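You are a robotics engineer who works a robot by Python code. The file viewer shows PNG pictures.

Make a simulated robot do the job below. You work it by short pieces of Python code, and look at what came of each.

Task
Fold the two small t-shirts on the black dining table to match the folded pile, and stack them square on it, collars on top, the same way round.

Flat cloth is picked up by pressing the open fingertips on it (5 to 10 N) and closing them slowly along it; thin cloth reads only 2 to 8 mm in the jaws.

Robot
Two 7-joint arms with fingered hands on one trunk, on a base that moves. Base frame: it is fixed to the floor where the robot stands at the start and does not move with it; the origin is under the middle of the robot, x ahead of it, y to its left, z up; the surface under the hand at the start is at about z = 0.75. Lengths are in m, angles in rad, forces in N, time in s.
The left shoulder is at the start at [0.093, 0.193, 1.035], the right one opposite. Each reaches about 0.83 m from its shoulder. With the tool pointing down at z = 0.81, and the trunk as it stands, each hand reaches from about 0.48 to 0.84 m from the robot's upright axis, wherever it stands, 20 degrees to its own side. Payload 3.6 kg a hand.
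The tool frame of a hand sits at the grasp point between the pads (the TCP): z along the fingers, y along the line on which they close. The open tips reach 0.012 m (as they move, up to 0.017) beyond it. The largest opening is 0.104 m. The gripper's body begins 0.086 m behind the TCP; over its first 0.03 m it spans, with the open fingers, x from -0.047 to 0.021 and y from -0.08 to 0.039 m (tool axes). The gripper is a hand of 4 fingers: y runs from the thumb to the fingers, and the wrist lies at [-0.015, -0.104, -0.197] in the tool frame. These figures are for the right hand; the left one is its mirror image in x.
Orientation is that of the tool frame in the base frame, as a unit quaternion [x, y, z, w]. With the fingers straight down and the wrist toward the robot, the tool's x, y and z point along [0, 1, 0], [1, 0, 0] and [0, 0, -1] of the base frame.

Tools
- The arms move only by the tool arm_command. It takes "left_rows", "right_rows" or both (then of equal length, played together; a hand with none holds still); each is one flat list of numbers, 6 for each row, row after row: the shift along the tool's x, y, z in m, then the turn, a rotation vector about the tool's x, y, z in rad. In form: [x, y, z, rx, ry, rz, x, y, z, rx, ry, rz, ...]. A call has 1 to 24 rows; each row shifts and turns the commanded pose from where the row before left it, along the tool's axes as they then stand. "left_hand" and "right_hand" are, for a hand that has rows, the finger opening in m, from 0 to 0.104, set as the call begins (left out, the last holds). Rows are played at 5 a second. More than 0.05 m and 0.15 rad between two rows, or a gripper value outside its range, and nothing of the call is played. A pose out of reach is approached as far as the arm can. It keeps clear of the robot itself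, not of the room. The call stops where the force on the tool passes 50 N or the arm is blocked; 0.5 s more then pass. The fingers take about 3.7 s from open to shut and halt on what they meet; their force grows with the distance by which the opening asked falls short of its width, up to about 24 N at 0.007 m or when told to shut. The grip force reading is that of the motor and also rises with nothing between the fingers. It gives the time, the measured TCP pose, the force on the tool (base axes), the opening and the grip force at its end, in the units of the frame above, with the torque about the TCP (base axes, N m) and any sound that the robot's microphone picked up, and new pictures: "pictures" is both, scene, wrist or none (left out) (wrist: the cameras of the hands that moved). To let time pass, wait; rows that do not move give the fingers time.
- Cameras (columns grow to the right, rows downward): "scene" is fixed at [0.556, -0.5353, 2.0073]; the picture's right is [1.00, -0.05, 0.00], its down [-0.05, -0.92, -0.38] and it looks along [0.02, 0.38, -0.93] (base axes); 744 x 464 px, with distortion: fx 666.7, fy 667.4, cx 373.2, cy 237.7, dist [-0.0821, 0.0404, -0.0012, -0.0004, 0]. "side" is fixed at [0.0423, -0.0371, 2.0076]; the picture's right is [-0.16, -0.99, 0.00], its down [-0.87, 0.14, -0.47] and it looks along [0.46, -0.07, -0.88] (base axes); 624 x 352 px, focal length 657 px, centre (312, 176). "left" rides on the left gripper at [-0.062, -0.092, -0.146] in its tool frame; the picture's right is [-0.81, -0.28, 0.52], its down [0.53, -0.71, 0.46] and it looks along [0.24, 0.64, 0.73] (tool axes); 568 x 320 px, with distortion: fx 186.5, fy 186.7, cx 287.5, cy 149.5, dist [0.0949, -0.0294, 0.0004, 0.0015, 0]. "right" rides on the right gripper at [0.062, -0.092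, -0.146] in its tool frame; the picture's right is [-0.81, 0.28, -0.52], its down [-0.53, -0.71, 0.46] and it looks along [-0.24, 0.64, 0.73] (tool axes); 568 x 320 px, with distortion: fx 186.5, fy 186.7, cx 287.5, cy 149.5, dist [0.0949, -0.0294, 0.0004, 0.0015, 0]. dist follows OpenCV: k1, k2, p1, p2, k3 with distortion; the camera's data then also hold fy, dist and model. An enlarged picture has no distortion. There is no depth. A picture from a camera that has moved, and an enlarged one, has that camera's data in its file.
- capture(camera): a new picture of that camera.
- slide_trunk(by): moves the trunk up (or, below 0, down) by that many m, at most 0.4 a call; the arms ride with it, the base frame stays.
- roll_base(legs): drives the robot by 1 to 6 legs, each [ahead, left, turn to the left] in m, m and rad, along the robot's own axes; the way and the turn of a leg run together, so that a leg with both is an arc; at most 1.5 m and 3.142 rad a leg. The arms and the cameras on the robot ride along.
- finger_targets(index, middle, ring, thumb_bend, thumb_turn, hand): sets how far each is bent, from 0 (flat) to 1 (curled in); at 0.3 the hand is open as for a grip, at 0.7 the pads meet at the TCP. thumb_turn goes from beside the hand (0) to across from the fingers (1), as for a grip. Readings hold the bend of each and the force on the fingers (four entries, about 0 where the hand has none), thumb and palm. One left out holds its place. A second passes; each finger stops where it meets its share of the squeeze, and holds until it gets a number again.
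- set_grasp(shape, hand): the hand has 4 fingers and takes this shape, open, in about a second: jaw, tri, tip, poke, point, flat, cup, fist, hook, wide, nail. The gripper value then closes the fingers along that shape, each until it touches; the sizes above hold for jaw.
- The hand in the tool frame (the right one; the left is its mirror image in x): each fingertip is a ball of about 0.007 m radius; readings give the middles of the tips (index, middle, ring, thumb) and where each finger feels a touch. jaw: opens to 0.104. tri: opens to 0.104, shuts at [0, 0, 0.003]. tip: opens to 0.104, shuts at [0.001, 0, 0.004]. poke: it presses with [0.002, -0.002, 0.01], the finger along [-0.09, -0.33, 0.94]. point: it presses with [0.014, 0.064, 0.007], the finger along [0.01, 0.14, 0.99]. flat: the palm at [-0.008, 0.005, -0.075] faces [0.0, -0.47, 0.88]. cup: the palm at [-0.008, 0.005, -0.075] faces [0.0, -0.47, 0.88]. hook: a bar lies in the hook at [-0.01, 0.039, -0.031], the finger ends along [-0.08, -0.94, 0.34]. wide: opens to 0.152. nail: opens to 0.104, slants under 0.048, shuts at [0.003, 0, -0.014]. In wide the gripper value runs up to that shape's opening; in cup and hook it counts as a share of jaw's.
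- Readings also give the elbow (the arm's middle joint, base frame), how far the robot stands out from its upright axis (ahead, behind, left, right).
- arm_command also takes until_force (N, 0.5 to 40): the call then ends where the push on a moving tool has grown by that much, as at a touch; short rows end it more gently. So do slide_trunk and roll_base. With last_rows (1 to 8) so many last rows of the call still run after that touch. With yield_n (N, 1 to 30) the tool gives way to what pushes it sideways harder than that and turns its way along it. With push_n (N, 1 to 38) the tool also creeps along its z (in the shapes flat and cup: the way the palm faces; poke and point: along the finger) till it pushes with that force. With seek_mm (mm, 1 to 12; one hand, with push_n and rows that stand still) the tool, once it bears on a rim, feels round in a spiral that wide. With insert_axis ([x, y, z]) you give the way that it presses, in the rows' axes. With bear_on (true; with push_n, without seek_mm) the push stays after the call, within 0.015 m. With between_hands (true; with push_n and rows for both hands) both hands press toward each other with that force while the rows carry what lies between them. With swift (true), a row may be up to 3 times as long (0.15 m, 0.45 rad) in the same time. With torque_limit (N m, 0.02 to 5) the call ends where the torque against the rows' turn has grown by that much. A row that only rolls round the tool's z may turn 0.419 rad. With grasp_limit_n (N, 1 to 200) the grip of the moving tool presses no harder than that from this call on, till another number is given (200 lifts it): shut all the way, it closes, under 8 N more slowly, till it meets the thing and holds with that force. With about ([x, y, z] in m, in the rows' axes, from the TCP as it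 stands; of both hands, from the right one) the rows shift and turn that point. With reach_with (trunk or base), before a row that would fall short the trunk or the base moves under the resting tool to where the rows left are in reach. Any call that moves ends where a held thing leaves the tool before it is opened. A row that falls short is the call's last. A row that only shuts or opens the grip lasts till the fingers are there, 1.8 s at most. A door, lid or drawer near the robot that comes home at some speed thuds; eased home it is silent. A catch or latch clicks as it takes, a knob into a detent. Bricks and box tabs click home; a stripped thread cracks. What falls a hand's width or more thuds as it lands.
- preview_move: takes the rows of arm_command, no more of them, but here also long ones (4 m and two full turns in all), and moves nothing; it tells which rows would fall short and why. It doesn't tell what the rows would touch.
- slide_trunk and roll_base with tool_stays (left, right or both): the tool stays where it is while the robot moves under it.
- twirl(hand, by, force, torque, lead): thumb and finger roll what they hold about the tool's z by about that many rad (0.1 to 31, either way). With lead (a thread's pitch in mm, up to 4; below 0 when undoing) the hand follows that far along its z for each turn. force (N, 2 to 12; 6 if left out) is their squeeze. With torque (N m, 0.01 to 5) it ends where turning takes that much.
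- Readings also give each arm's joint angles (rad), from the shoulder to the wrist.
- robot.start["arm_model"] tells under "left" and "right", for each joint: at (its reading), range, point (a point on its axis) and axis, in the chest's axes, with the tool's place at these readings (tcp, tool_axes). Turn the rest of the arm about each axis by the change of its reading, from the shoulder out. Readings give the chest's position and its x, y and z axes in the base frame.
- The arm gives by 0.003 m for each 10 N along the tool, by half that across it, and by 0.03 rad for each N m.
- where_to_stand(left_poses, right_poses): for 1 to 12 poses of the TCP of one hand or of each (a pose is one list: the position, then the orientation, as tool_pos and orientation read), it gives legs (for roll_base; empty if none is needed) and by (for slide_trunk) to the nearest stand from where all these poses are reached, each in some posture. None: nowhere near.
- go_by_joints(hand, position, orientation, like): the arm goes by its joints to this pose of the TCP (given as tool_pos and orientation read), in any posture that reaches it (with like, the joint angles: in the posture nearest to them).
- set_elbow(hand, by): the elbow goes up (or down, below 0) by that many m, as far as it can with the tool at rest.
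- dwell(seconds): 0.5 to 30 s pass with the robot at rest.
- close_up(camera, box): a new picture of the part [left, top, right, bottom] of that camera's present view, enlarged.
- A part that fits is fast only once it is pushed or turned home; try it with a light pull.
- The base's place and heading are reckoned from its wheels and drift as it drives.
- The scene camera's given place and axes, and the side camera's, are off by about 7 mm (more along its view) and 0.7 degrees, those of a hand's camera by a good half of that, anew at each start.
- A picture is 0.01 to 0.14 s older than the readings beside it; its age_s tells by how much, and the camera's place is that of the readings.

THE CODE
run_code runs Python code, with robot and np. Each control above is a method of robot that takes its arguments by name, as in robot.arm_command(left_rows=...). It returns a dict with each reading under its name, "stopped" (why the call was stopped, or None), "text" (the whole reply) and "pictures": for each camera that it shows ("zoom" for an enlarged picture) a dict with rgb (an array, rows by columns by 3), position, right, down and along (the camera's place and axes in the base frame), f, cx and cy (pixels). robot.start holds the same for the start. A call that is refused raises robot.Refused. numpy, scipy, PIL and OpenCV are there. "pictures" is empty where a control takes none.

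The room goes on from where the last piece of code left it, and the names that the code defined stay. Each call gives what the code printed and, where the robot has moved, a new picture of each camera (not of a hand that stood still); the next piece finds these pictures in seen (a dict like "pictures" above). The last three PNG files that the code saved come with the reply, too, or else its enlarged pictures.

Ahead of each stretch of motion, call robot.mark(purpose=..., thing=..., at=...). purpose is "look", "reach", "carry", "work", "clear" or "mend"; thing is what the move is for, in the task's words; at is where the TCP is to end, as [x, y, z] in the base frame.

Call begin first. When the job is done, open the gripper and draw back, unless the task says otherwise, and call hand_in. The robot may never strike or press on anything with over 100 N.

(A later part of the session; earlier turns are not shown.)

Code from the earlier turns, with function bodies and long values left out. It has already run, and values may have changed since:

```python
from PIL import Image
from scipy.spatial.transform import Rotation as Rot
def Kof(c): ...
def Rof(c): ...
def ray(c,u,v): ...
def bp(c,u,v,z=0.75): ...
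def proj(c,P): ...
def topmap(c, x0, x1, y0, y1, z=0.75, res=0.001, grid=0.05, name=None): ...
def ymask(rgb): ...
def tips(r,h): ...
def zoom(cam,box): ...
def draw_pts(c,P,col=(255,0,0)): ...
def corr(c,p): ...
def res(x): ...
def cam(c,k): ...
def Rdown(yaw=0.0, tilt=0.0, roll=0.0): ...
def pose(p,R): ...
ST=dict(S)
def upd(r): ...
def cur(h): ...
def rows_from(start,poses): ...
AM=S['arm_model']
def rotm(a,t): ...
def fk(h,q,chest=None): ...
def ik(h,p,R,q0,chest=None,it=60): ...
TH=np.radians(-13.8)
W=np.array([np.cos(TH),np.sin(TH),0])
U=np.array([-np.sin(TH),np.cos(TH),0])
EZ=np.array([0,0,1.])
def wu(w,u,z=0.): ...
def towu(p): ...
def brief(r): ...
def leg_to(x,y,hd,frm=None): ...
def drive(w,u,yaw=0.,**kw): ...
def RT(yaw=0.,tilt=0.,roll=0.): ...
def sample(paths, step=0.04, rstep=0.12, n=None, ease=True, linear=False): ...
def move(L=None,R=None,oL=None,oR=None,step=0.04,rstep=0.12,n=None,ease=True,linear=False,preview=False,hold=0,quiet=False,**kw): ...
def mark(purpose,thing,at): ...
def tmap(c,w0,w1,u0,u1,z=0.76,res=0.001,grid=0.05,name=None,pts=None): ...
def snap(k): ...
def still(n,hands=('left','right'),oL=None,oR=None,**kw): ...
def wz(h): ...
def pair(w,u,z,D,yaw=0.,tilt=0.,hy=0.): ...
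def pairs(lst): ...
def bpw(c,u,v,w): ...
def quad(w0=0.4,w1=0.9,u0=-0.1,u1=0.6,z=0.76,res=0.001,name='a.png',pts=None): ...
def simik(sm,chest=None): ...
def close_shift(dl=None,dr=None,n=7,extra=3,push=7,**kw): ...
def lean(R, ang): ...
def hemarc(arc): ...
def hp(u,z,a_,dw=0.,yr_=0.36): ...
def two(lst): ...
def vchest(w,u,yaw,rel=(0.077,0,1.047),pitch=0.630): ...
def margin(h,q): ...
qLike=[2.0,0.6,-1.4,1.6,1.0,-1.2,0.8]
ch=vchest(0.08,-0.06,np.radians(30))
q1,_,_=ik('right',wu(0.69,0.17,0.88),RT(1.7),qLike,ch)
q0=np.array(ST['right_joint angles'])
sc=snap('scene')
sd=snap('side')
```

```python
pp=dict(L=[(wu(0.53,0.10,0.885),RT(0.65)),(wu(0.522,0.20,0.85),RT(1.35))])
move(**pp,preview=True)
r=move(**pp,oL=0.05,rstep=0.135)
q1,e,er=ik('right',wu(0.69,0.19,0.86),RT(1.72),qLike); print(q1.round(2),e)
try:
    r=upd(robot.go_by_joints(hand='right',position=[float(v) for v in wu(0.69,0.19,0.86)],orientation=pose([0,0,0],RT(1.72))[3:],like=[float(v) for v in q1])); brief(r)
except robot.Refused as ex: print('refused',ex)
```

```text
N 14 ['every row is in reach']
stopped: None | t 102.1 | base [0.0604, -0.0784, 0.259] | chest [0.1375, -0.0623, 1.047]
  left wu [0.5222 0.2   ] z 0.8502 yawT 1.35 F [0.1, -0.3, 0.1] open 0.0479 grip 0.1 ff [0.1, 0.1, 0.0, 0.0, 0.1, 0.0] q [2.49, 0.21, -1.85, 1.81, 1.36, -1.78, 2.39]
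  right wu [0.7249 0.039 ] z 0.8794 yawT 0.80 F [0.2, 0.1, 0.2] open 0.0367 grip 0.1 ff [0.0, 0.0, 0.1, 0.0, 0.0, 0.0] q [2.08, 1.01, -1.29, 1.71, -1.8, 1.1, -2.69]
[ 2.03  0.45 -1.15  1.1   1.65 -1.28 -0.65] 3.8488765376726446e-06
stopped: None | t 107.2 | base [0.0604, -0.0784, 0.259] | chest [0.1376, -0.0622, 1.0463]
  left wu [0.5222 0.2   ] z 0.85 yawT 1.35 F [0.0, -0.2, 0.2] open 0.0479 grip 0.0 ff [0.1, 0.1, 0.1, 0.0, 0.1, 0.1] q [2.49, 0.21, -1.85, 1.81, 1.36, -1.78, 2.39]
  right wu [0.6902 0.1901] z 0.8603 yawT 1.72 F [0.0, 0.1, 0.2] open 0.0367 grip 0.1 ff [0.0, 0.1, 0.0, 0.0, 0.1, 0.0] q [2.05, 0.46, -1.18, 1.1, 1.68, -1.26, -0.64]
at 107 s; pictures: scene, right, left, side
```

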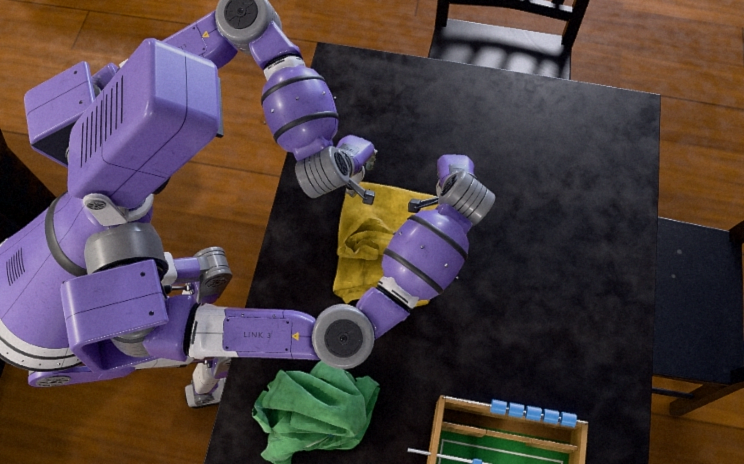

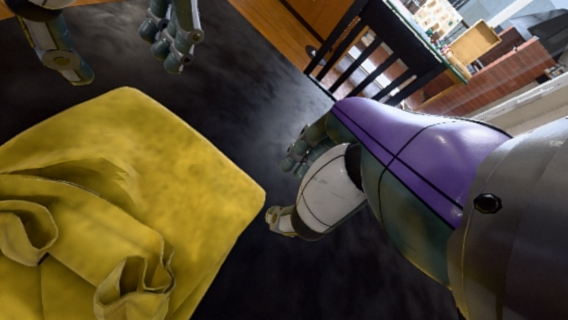

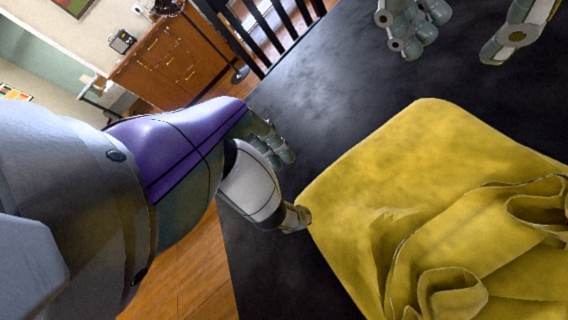

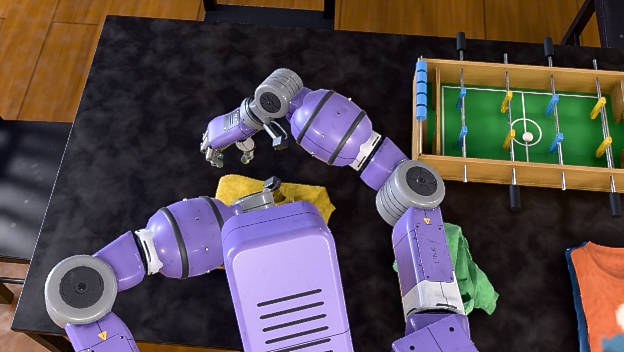

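```python
def tri(obs):
    A=np.zeros((3,3)); b_=np.zeros(3)
    for c,uv in obs:
        d=ray(c,*uv); d/=np.linalg.norm(d); M=np.eye(3)-np.outer(d,d); A+=M; b_+=M@np.array(c['position'])
    p=np.linalg.solve(A,b_)
    err=[np.linalg.norm(proj(c,p)[0]-np.array(uv)) for c,uv in obs]
    return np.r_[towu(p),p[2]].round(4),np.round(err,1)
cl=snap('left'); cr=snap('right'); sc=snap('scene')
print('far corner',tri([(cl,(424,98)),(cr,(265,198))]))
print('near corner',tri([(cl,(298,200)),(cr,(127,87))]))
quad(0.42,0.78,-0.05,0.35,res=0.0006,z=0.772)
```

```text
far corner (array([0.6983, 0.2163, 0.7731]), array([0.6, 0.4]))
near corner (array([0.509 , 0.2057, 0.8064]), array([0.7, 0.8]))
at 107 s; pictures: a.png
```

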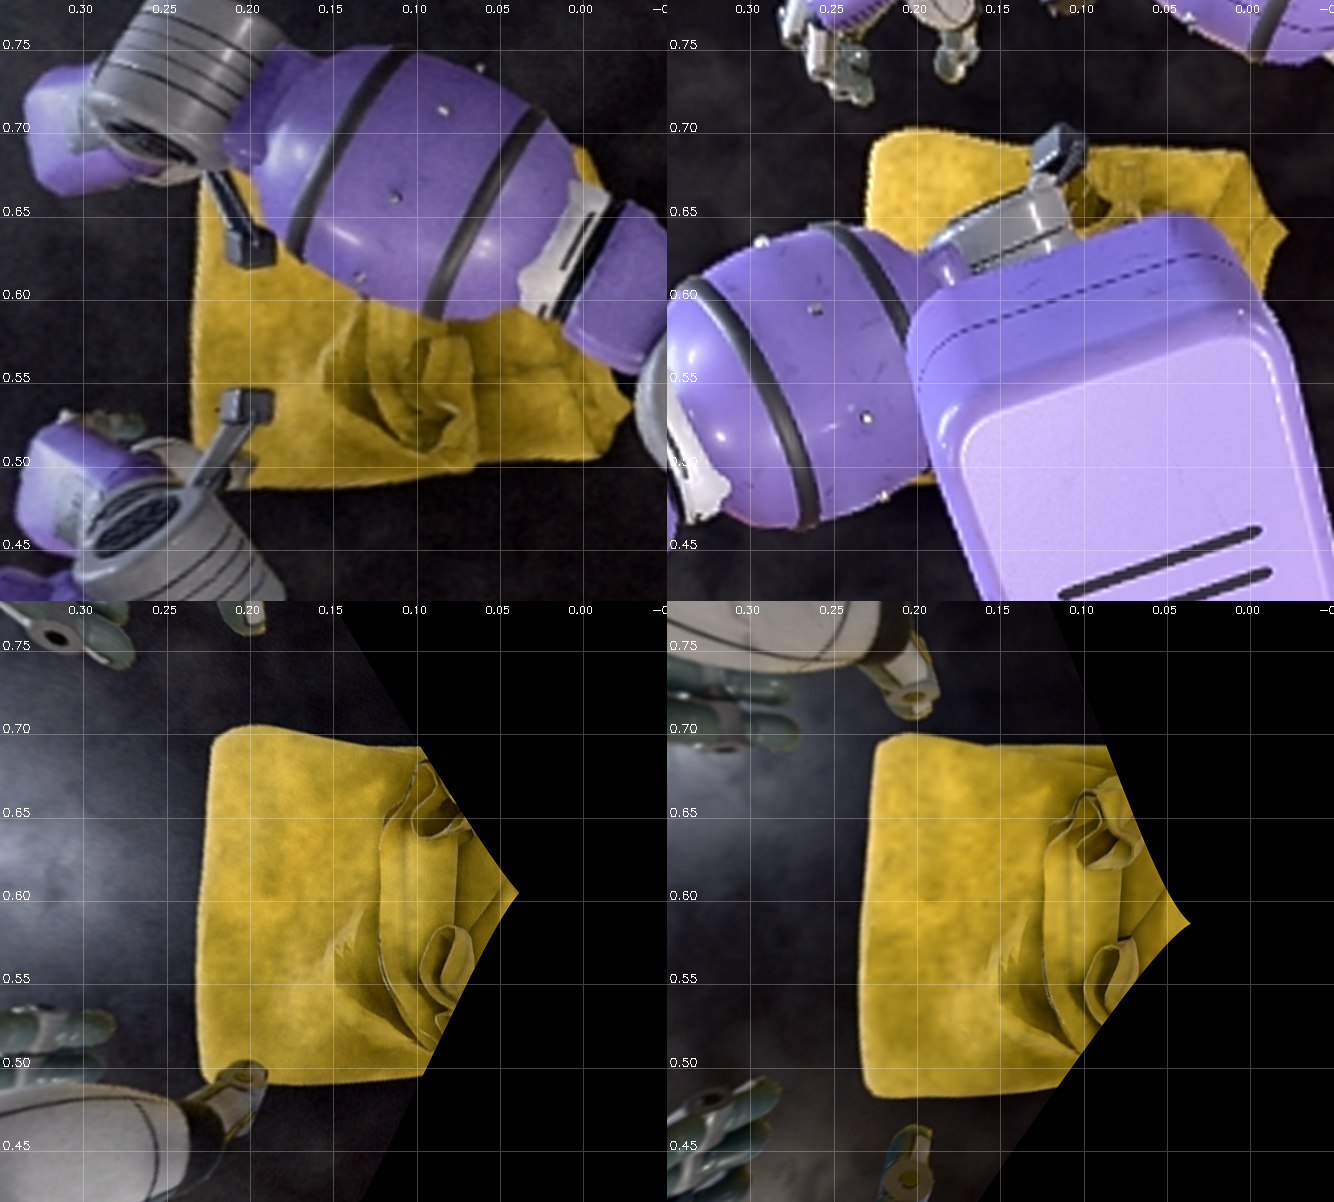

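```python
gL=wu(0.517,0.219); gR=wu(0.671,0.213)
r=move(L=[(gL+0.81*EZ,RT(1.38)),(gL+0.778*EZ,RT(1.38))],R=[(gR+0.81*EZ,RT(1.68)),(gR+0.778*EZ,RT(1.68))],oL=0.048,oR=0.048,step=0.018)
r=still(6,push_n=7,pictures='wrist')
print(ST['left_ft_torque'],ST['right_ft_torque'])
Image.fromarray(np.hstack([wz('left'),wz('right')])).save('b.png')
```

```text
stopped: None | t 108.8 | base [0.0604, -0.0783, 0.259] | chest [0.1373, -0.0623, 1.0477]
  left wu [0.517  0.2189] z 0.7777 yawT 1.38 F [0.2, 0.2, -0.1] open 0.0476 grip 0.0 ff [0.1, 0.0, 0.0, 0.1, 0.0, 0.1] q [2.37, 0.22, -1.95, 1.8, 1.24, -1.7, 2.46]
  right wu [0.6704 0.2128] z 0.777 yawT 1.69 F [0.3, 0.3, 0.1] open 0.0469 grip 0.1 ff [0.1, 0.1, 0.0, 0.0, 0.1, 0.0] q [1.9, 0.42, -1.21, 1.13, 1.57, -1.11, -0.61]
stopped: None | t 110.8 | base [0.0604, -0.0783, 0.259] | chest [0.1365, -0.0624, 1.0478]
  left wu [0.517  0.2185] z 0.7687 yawT 1.38 F [0.3, -0.3, 5.4] open 0.0479 grip 0.0 ff [0.0, 0.0, 0.0, 0.1, 0.0, 0.1] q [2.35, 0.22, -1.96, 1.79, 1.23, -1.69, 2.46]
  right wu [0.67   0.2135] z 0.7693 yawT 1.69 F [0.0, 0.3, 7.3] open 0.0476 grip 0.0 ff [0.0, 0.1, 0.1, 0.1, 0.1, 0.1] q [1.89, 0.41, -1.21, 1.12, 1.57, -1.1, -0.62]
[-0.05, 0.04, 0.04] [-0.27, 0.05, 0.01]
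at 111 s; pictures: scene, right, left, side, b.png
```

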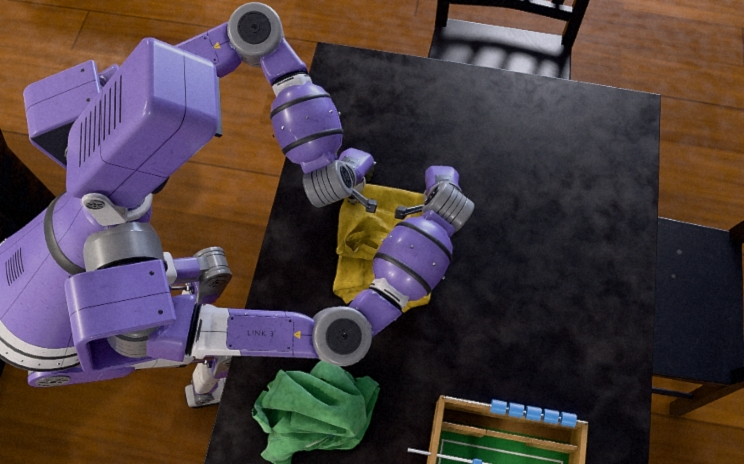

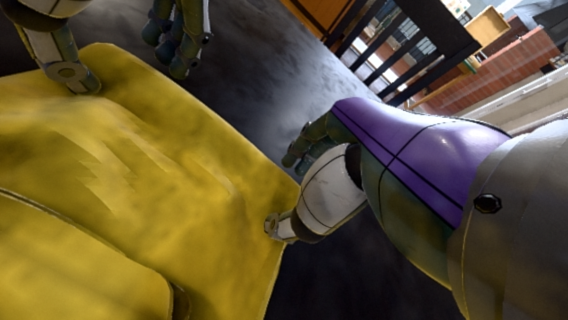

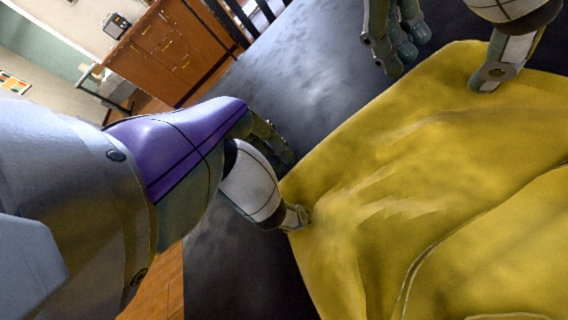

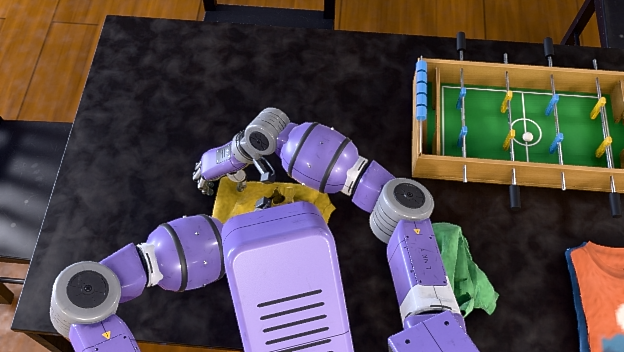

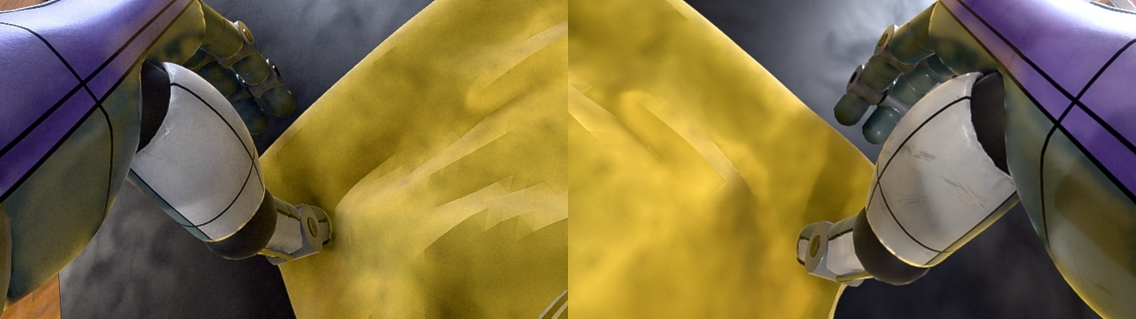

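```python
r=close_shift(-0.02,-0.02,n=8,extra=3,push=7)
Image.fromarray(np.hstack([wz('left'),wz('right')])).save('b.png')
mark('carry','yellow t-shirt',wu(0.37,-0.6,0.81))
pL,RL=cur('left'); pR,RR=cur('right')
r=move(L=[(pL+0.03*EZ-0.003*U,RL),(pL+0.12*EZ-0.03*U,RL)],R=[(pR+0.03*EZ-0.003*U,RR),(pR+0.12*EZ-0.03*U,RR)],step=0.02)
```

```text
stopped: None | t 114.2 | base [0.0604, -0.0784, 0.259] | chest [0.1364, -0.0625, 1.0477]
  left wu [0.5132 0.1991] z 0.7693 yawT 1.38 F [1.9, 0.4, 6.0] open 0.0 grip 24.0 ff [0.0, 0.0, 0.1, 0.0, 0.0, 0.0] q [2.34, 0.18, -1.94, 1.8, 1.24, -1.72, 2.51]
  right wu [0.6723 0.1933] z 0.7697 yawT 1.69 F [-1.2, -0.1, 7.0] open 0.0 grip 23.7 ff [0.1, 0.0, 0.1, 0.1, 0.1, 0.0] q [1.87, 0.48, -1.2, 1.19, 1.57, -1.11, -0.62]
left [[-0.0061, 0.006, 0.0055], [0.0116, 0.0059, 0.0053], [0.0286, -0.0001, -0.0006], [0.0, -0.0119, 0.0028]]
right [[0.0066, 0.006, 0.0051], [-0.0095, 0.0059, 0.0055], [-0.028, 0.0015, 0.0012], [-0.0004, -0.0119, 0.0036]]
stopped: None | t 116.5 | base [0.0604, -0.0784, 0.259] | chest [0.1375, -0.0622, 1.0471]
  left wu [0.5131 0.169 ] z 0.8861 yawT 1.38 F [0.5, -0.4, -0.2] open 0.0 grip 24.5 ff [0.0, 0.0, 0.0, 0.0, 0.0, 0.0] q [2.58, 0.14, -1.8, 1.8, 1.5, -1.83, 2.45]
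  right wu [0.6729 0.1636] z 0.8859 yawT 1.69 F [-0.6, 0.3, -0.4] open 0.0 grip 24.3 ff [0.1, 0.1, 0.1, 0.0, 0.1, 0.1] q [2.04, 0.57, -1.13, 1.31, 1.65, -1.3, -0.51]
at 117 s; pictures: scene, right, left, side, b.png
```

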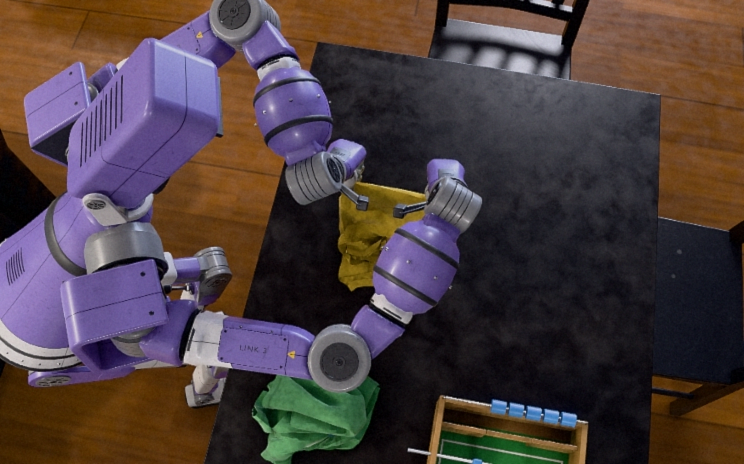

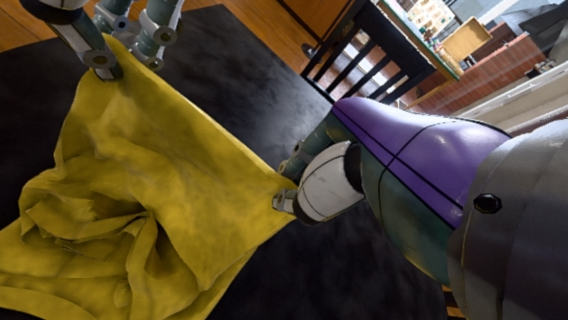

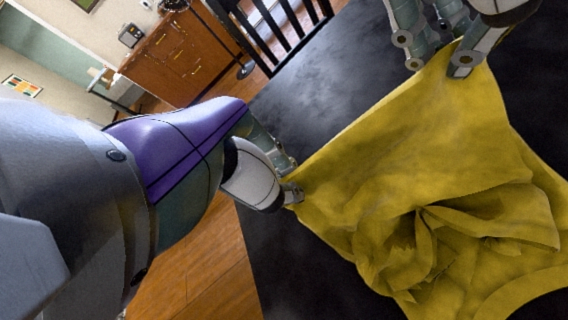

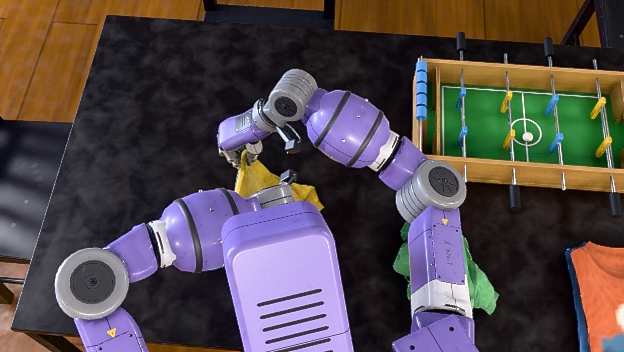

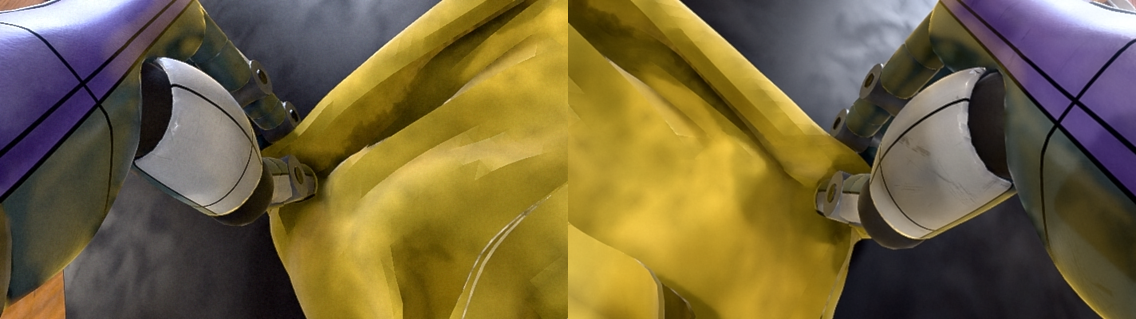

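```python
def pr(w,u,z,D,yaw,tilt=0.,toe=0.15):
    d=np.cos(yaw)*U-np.sin(yaw)*W; c=wu(w,u,z)
    return (c+d*D/2,RT(yaw-toe,tilt)),(c-d*D/2,RT(yaw+toe,tilt))
pp=two([pr(0.593,0.14,0.98,0.16,1.5,0.1),pr(0.597,0.15,1.06,0.16,1.25,0.25),pr(0.605,0.23,1.13,0.16,0.5,0.4)])
sm=move(**pp,preview=True,step=0.028,rstep=0.09)
r=move(**pp,step=0.028,rstep=0.09)
Image.fromarray(zoom('scene',[330,20,560,260])['rgb']).save('a.png')
Image.fromarray(zoom('side',[80,0,400,200])['rgb']).save('b.png')
```

```text
N 18 ['every row is in reach']
stopped: None | t 124.4 | base [0.0604, -0.0784, 0.259] | chest [0.1374, -0.0624, 1.0475]
  left wu [0.566  0.3002] z 1.1302 yawT 0.35 F [0.1, -1.0, -0.5] open 0.0 grip 24.3 ff [0.0, 0.1, 0.0, 0.0, 0.0, 0.1] q [2.64, 0.69, -1.35, 1.81, 1.15, -1.39, 1.0]
  right wu [0.6432 0.1607] z 1.1304 yawT 0.65 F [0.0, 0.6, 0.0] open 0.0 grip 23.8 ff [0.0, 0.0, 0.0, 0.0, 0.0, 0.0] q [2.5, 0.61, -1.17, 1.79, 1.04, -1.52, 0.96]
at 126 s; pictures: scene, right, left, side, a.png, b.png
```

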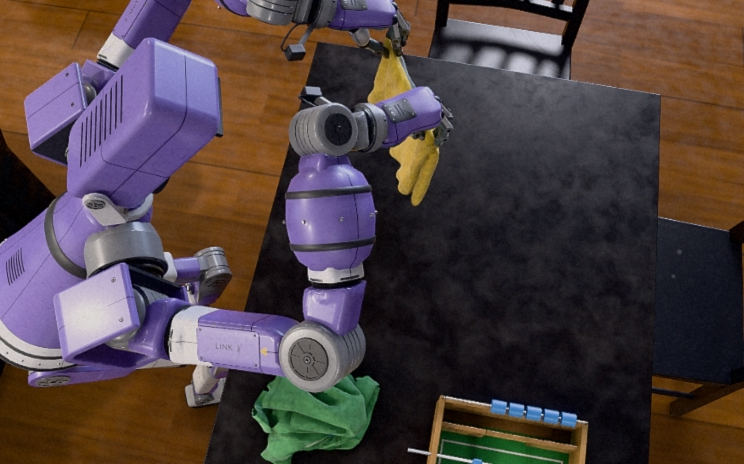

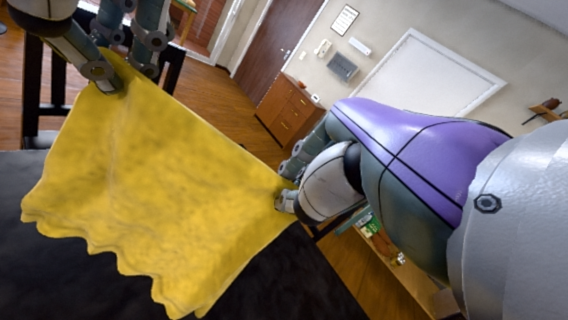

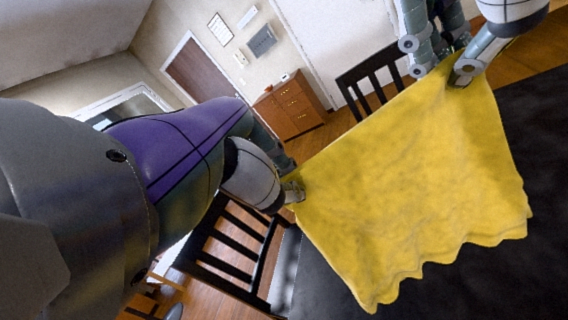

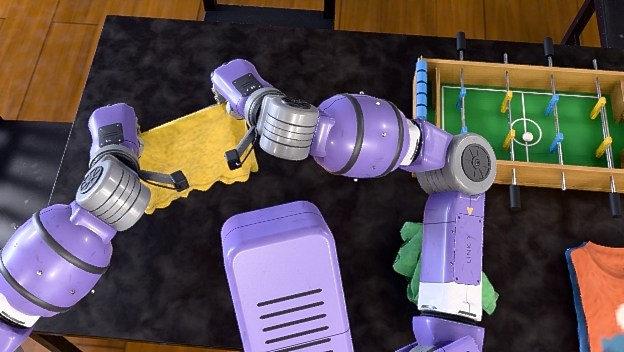

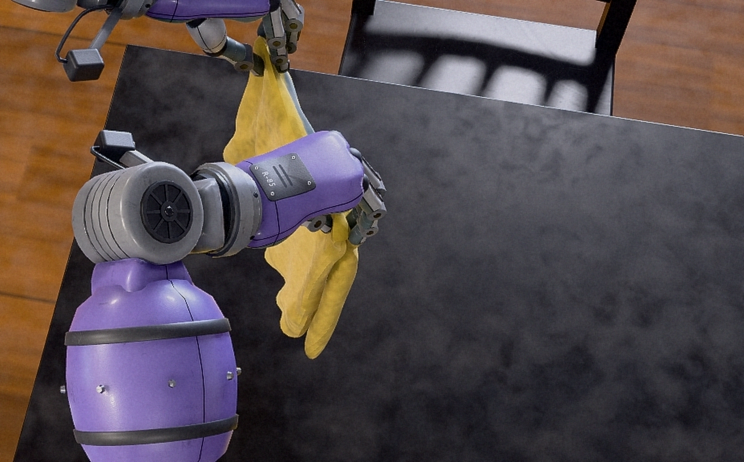

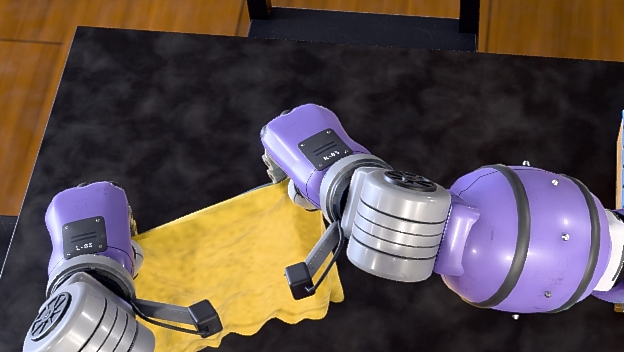

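```python
cl=snap('left'); cr=snap('right')
print(tri([(cl,(371,313)),(cr,(22,217))]),tri([(cl,(526,236)),(cr,(176,320))]),tri([(cl,(532,212)),(cr,(200,317))]))
def vmap(c,origin,ex,x0,x1,z0,z1,res=0.0006,grid=0.05):
    # vertical plane through origin; ex points to picture's left
    c=dict(c); ex=np.array(ex); M=np.array([EZ,ex,np.cross(EZ,ex)])
    c['position']=M@(np.array(c['position'])-np.r_[origin[:2],0])
    for k in('right','down','along'): c[k]=M@np.array(c[k])
    return topmap(c,z0,z1,x0,x1,0.,res,grid)
pL,_=cur('left'); pR,_=cur('right'); ex=(pL-pR)/np.linalg.norm(pL-pR)
Image.fromarray(np.hstack([vmap(c_,(pL+pR)/2,ex,-0.17,0.17,0.82,1.18,res=0.0007) for c_ in(cl,cr,snap('side'))])).save('a.png')
```

```text
(array([0.5215, 0.3024, 0.9547]), array([0.7, 0.8])) (array([0.6106, 0.1431, 0.9266]), array([0.1, 0.1])) (array([0.6275, 0.129 , 0.9403]), array([1.4, 1.2]))
at 128 s; pictures: a.png
```

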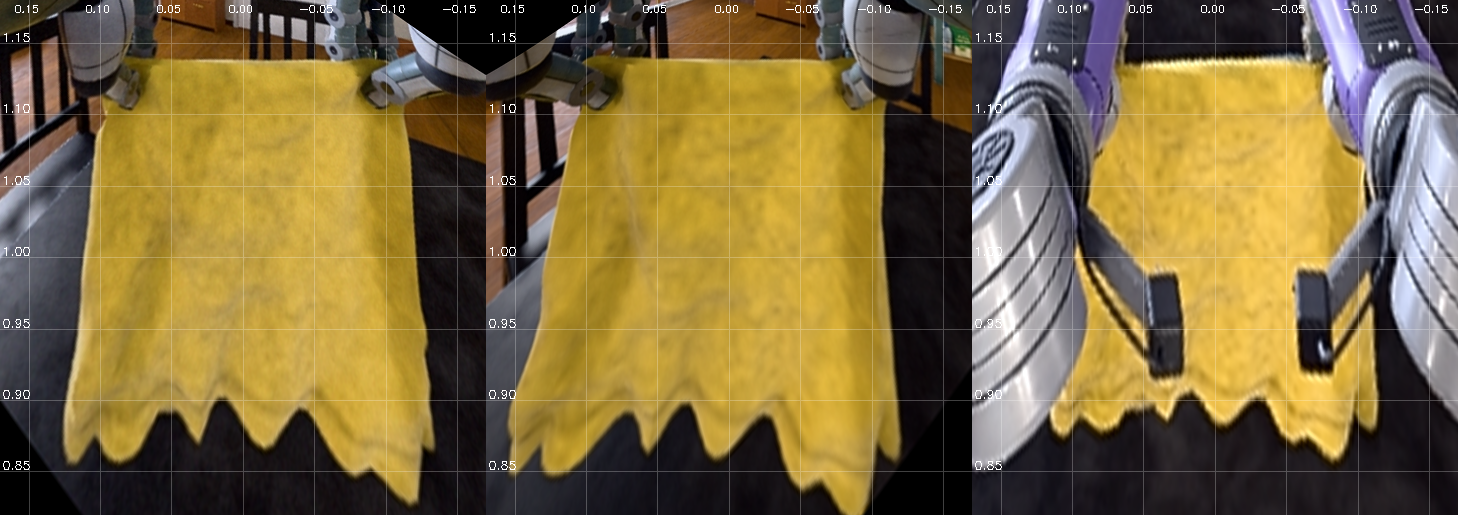

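```python
sc=snap('scene')
for uv in [(5,463),(100,463),(200,463)]: print(uv,[towu(bp(sc,*uv,z_)).round(2).tolist() for z_ in (0,0.45,0.9)])
z=zoom('scene',[0,320,260,464]); Image.fromarray((255*(z['rgb']/255.)**0.6).astype(np.uint8)).save('a.png')
z=zoom('side',[420,0,624,115]); Image.fromarray((255*(z['rgb']/255.)**0.6).astype(np.uint8)).save('b.png')
```

```text
(5, 463) [[-0.43, -0.48], [-0.19, -0.46], [0.06, -0.44]]
(100, 463) [[-0.15, -0.42], [0.03, -0.41], [0.21, -0.4]]
(200, 463) [[0.14, -0.36], [0.25, -0.37], [0.37, -0.37]]
at 128 s; pictures: a.png, b.png
```

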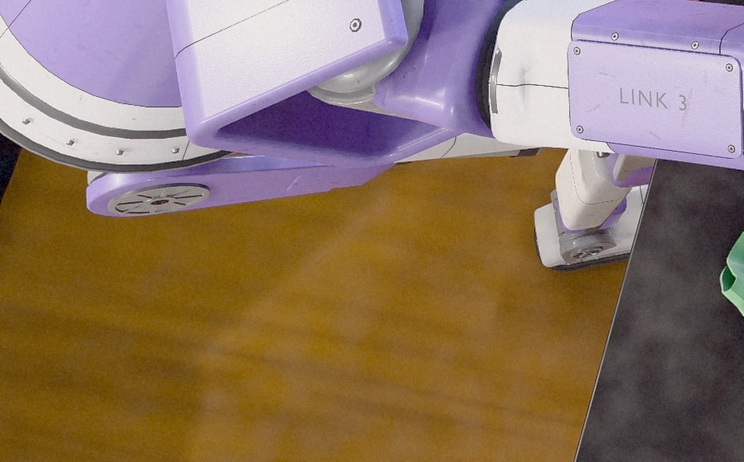

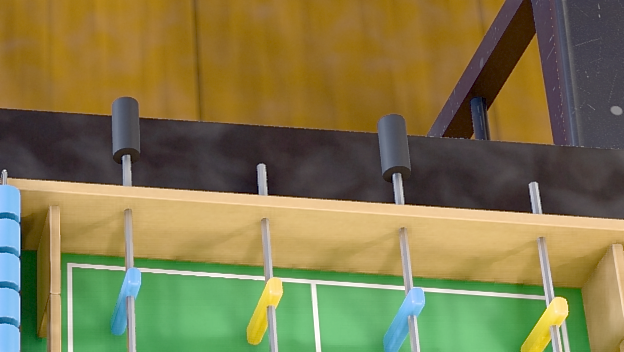

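```python
r=drive(0.0,-0.33,0.0)
cl=snap('left'); cr=snap('right')
Image.fromarray(np.hstack([tmap(c_,0.2,0.8,-0.95,-0.2,z=0.785,res=0.001) for c_ in(cl,cr)])).save('a.png')
```

```text
stopped: None | t 130.6 | base [-0.0724, -0.3219, -0.222] | chest [0.0028, -0.3426, 1.0475]
  left wu [ 0.6061 -0.2331] z 1.1299 yawT -0.13 F [-0.2, -0.7, -0.3] open 0.0 grip 24.3 ff [0.0, 0.1, 0.1, 0.0, 0.0, 0.0] q [2.64, 0.69, -1.35, 1.81, 1.15, -1.39, 1.0]
  right wu [ 0.6108 -0.3925] z 1.13 yawT 0.17 F [0.3, 0.6, -0.4] open 0.0 grip 24.1 ff [0.1, 0.0, 0.0, 0.1, 0.1, 0.0] q [2.5, 0.61, -1.17, 1.79, 1.04, -1.52, 0.96]
at 132 s; pictures: scene, right, left, side, a.png
```

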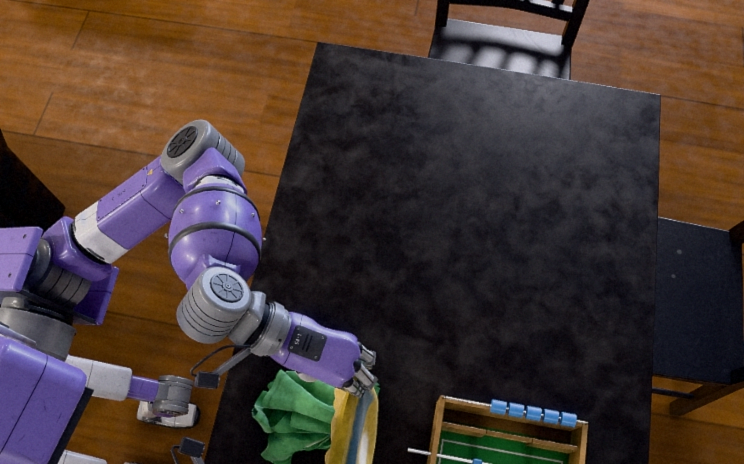

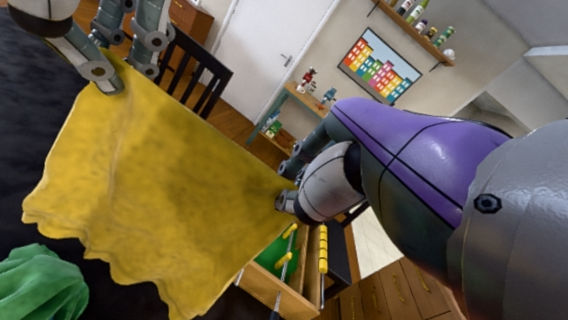

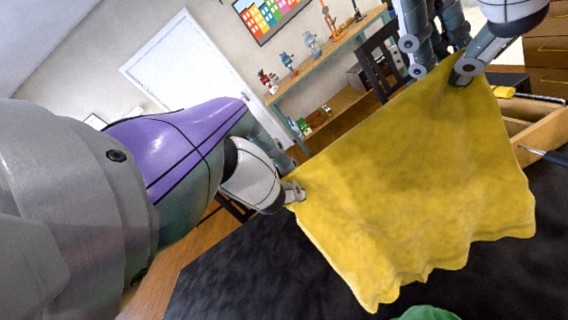

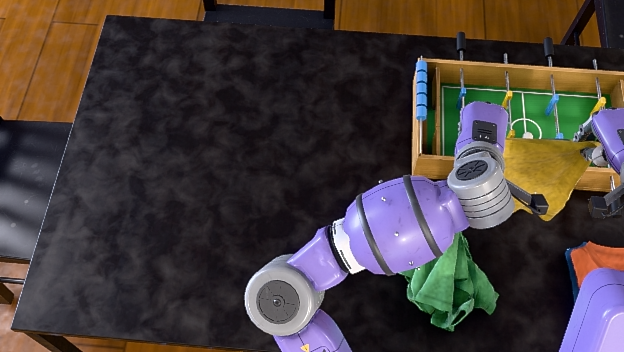

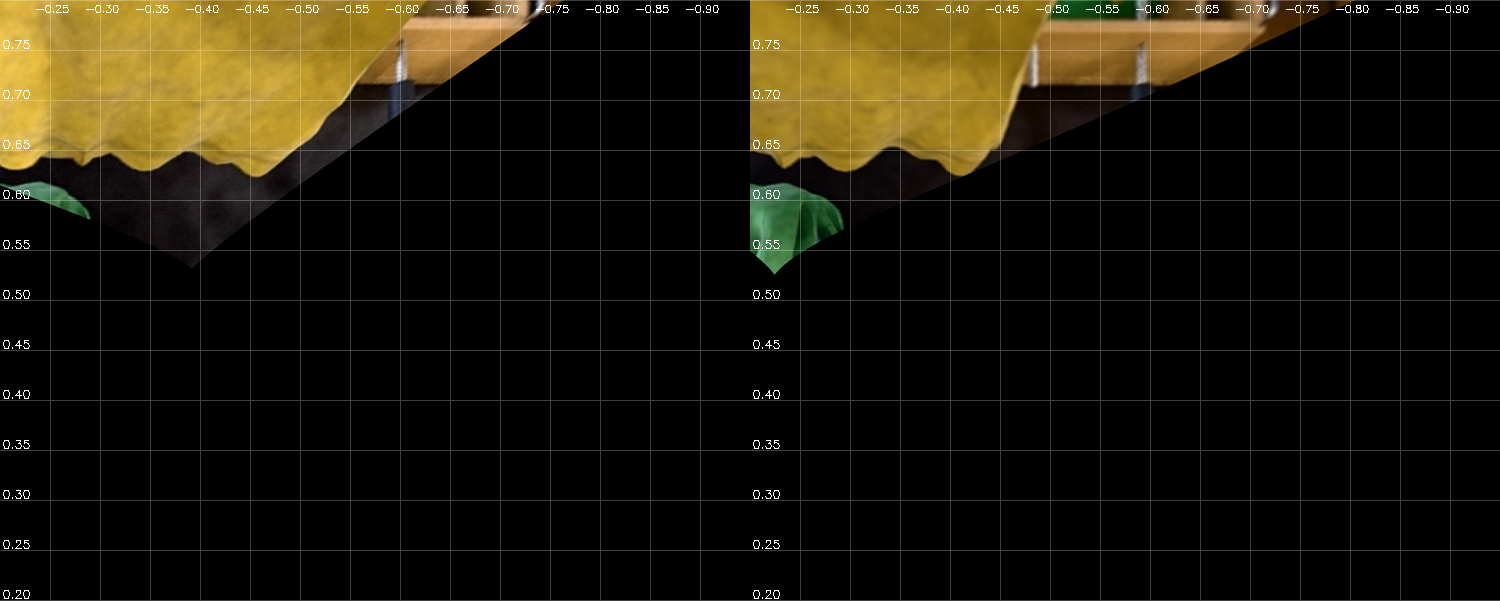

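```python
r=drive(-0.07,-0.56,0.06)
pp=two([pr(0.52,-0.59,1.11,0.16,0.087,0.0)])
move(**pp,preview=True)
r=move(**pp,step=0.02,rstep=0.06)
cl=snap('left'); cr=snap('right')
Image.fromarray(np.hstack([tmap(c_,0.25,0.8,-0.85,-0.35,z=0.785,res=0.0008) for c_ in(cl,cr)])).save('a.png')
```

```text
stopped: None | t 138.6 | base [-0.1989, -0.5285, -0.174] | chest [-0.1239, -0.5405, 1.0475]
  left wu [ 0.5255 -0.4332] z 1.13 yawT -0.09 F [-0.3, -1.0, -0.6] open 0.0 grip 23.9 ff [0.0, 0.0, 0.0, 0.0, 0.0, 0.1] q [2.64, 0.69, -1.35, 1.81, 1.15, -1.39, 1.0]
  right wu [ 0.537  -0.5922] z 1.1301 yawT 0.21 F [0.1, 0.4, -0.5] open 0.0 grip 23.6 ff [0.0, 0.0, 0.0, 0.1, 0.0, 0.0] q [2.5, 0.61, -1.17, 1.79, 1.04, -1.52, 0.96]
N 4 ['every row is in reach']
stopped: None | t 141.6 | base [-0.199, -0.5287, -0.174] | chest [-0.1238, -0.5405, 1.0475]
  left wu [ 0.5129 -0.5102] z 1.1098 yawT -0.06 F [0.1, -0.6, -0.6] open 0.0 grip 23.9 ff [0.0, 0.0, 0.0, 0.0, 0.0, 0.0] q [2.66, 0.34, -1.35, 1.4, 1.42, -1.63, 0.92]
  right wu [ 0.5268 -0.6692] z 1.1098 yawT 0.24 F [0.4, 0.6, -0.3] open 0.0 grip 23.9 ff [0.0, 0.0, 0.0, 0.0, 0.0, 0.0] q [2.51, 0.64, -1.12, 1.51, 1.36, -1.72, 0.65]
at 143 s; pictures: scene, right, left, side, a.png
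```

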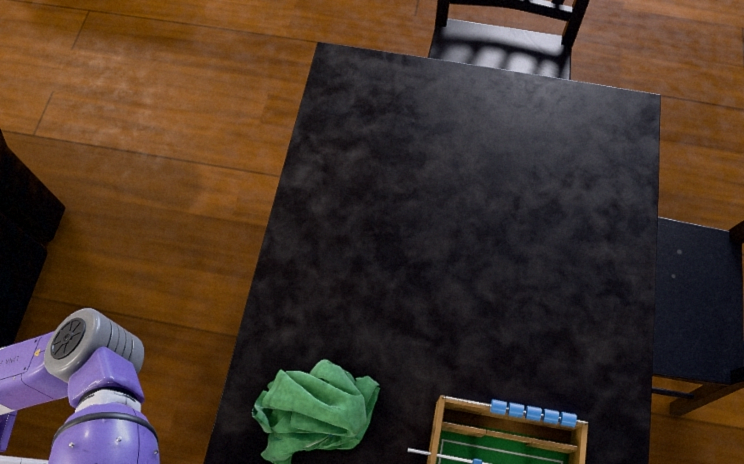

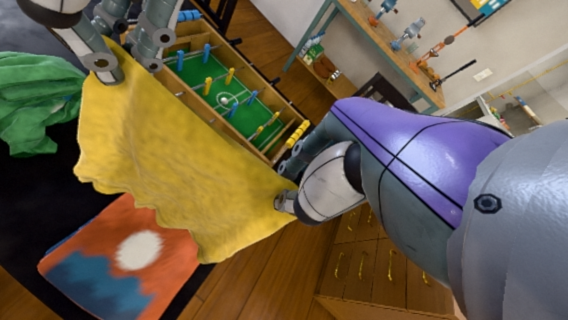

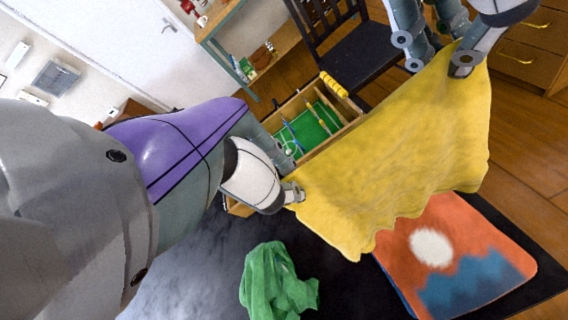

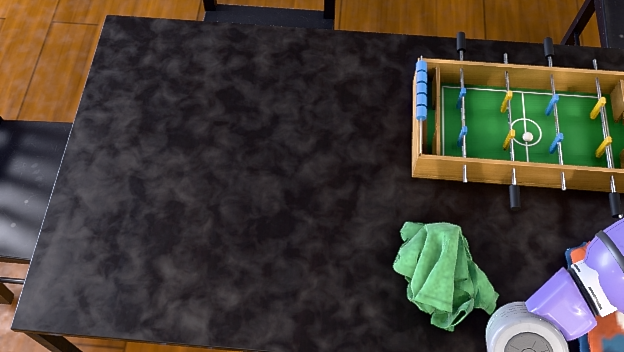

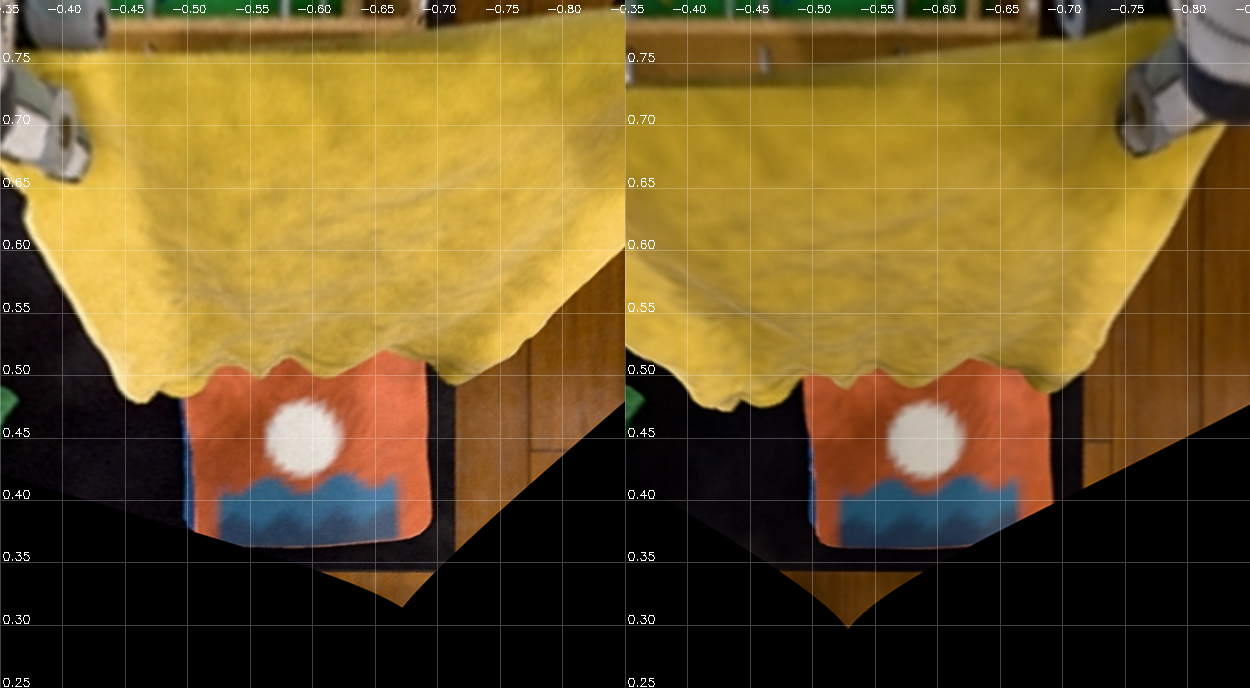

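```python
sc=snap('scene'); sd=snap('side')
c_=wu(0.605,0.23); d_=wu(-0.479,0.878); f_=wu(0.878,0.479)
for uv in [(415,206),(404,194)]:
    r_=ray(sc,*uv); o=sc['position']
    for lat in(-0.09,-0.11):
        t=(lat-(o-c_)@d_)/(r_@d_); p=o+t*r_; print(uv,lat,'fwd %.3f drop %.3f'%((p-c_)@f_,1.13-p[2]))
ims=[tmap(c_,0.35,0.85,-0.5,-0.1,z=0.765,res=0.001) for c_ in(sc,sd,cl,cr)]
Image.fromarray(np.hstack(ims)).save('a.png')
print('rod end',tri([(sc,(408,450)),(sd,(464,181))]))
print('score bar ends',tri([(sc,(491,405)),(sd,(422,120))]),tri([(sc,(577,420)),(sd,(422,62))]))
for uv in [(514,208),(613,216)]: print([towu(bp(sd,*uv,z_)).round(3) for z_ in(0.82,0.84)])
```

```text
(415, 206) -0.09 fwd -0.013 drop 0.244
(415, 206) -0.11 fwd -0.022 drop 0.197
(404, 194) -0.09 fwd -0.037 drop 0.179
(404, 194) -0.11 fwd -0.045 drop 0.134
rod end (array([ 0.699 , -0.2807,  0.8217]), array([0.6, 0.5]))
score bar ends (array([ 0.8236, -0.1876,  0.8504]), array([1.7, 1.3])) (array([ 0.9709, -0.1871,  0.8559]), array([1.1, 0.8]))
[array([ 0.647, -0.378]), array([ 0.637, -0.372])]
[array([ 0.646, -0.573]), array([ 0.636, -0.564])]
at 147 s; pictures: a.png
```

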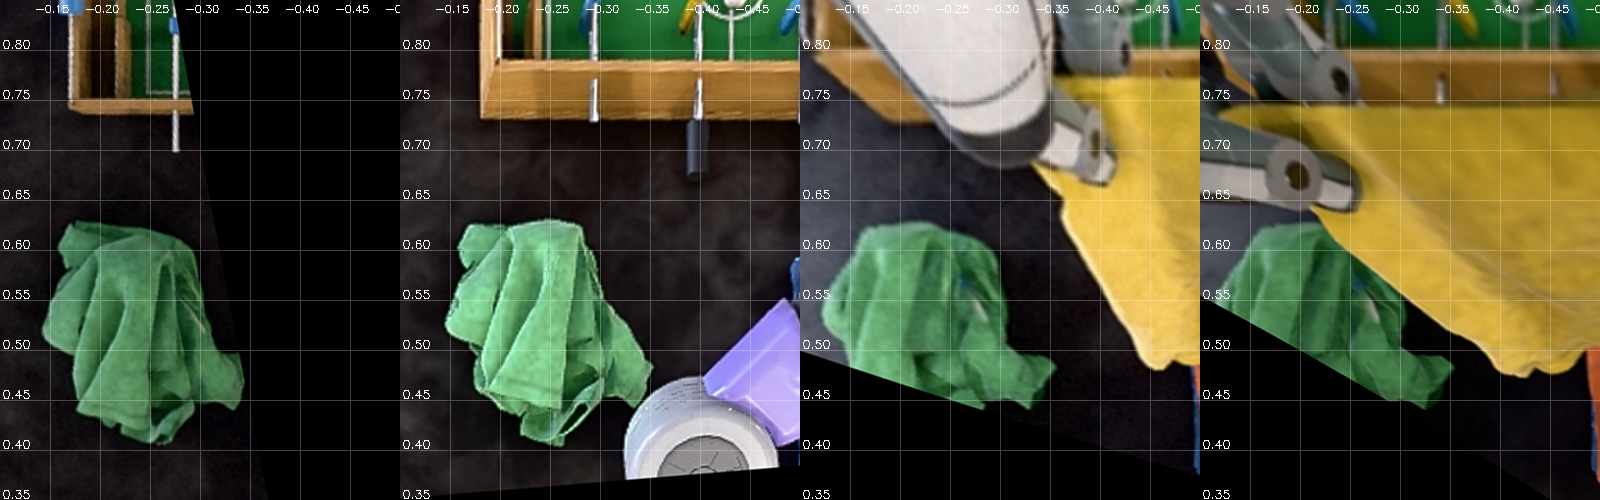

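```python
def onpile(w,z,tilt,D=0.16,du=0.): return pr(w,-0.598+0.05*(w-0.37)+du,z,D,0.05,tilt)
lay=[onpile(0.60,1.105,0.2),onpile(0.632,1.065,0.3),onpile(0.60,0.993,0.3),onpile(0.553,0.968,0.28),onpile(0.46,0.893,0.18),onpile(0.385,0.826,0.05)]
move(**two(lay+[onpile(0.345,0.822,0.0)]),preview=True,step=0.022)
r=move(**two(lay[:5]),step=0.022)
cl=snap('left'); cr=snap('right')
Image.fromarray(np.hstack([tmap(c_,0.25,0.75,-0.8,-0.4,z=0.797,res=0.0008) for c_ in(cl,cr,snap('side'))])).save('a.png')
```

```text
N 28 ['right hand would fall short: row 13, 14 (row 13: joint 4 at its end (1 is at the shoulder); short by 0.011 m and 0.017 rad; the last pose is in reach with the trunk moved by 0.1 m; with reach_with the robot looks for a place from which the rows are in reach)']
stopped: None | t 152.6 | base [-0.199, -0.5287, -0.174] | chest [-0.1238, -0.5404, 1.0478]
  left wu [ 0.4557 -0.514 ] z 0.8928 yawT -0.10 F [-0.3, -0.8, -0.5] open 0.0 grip 23.8 ff [0.0, 0.0, 0.0, 0.0, 0.0, 0.0] q [2.32, 0.57, -1.59, 2.16, 0.86, -1.46, 1.49]
  right wu [ 0.4635 -0.6743] z 0.8937 yawT 0.20 F [0.5, 0.8, -0.3] open 0.0 grip 23.9 ff [0.0, 0.0, 0.0, 0.0, 0.0, 0.0] q [2.05, 1.03, -1.27, 2.31, 0.88, -1.39, 1.14]
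at 153 s; pictures: scene, right, left, side, a.png
```

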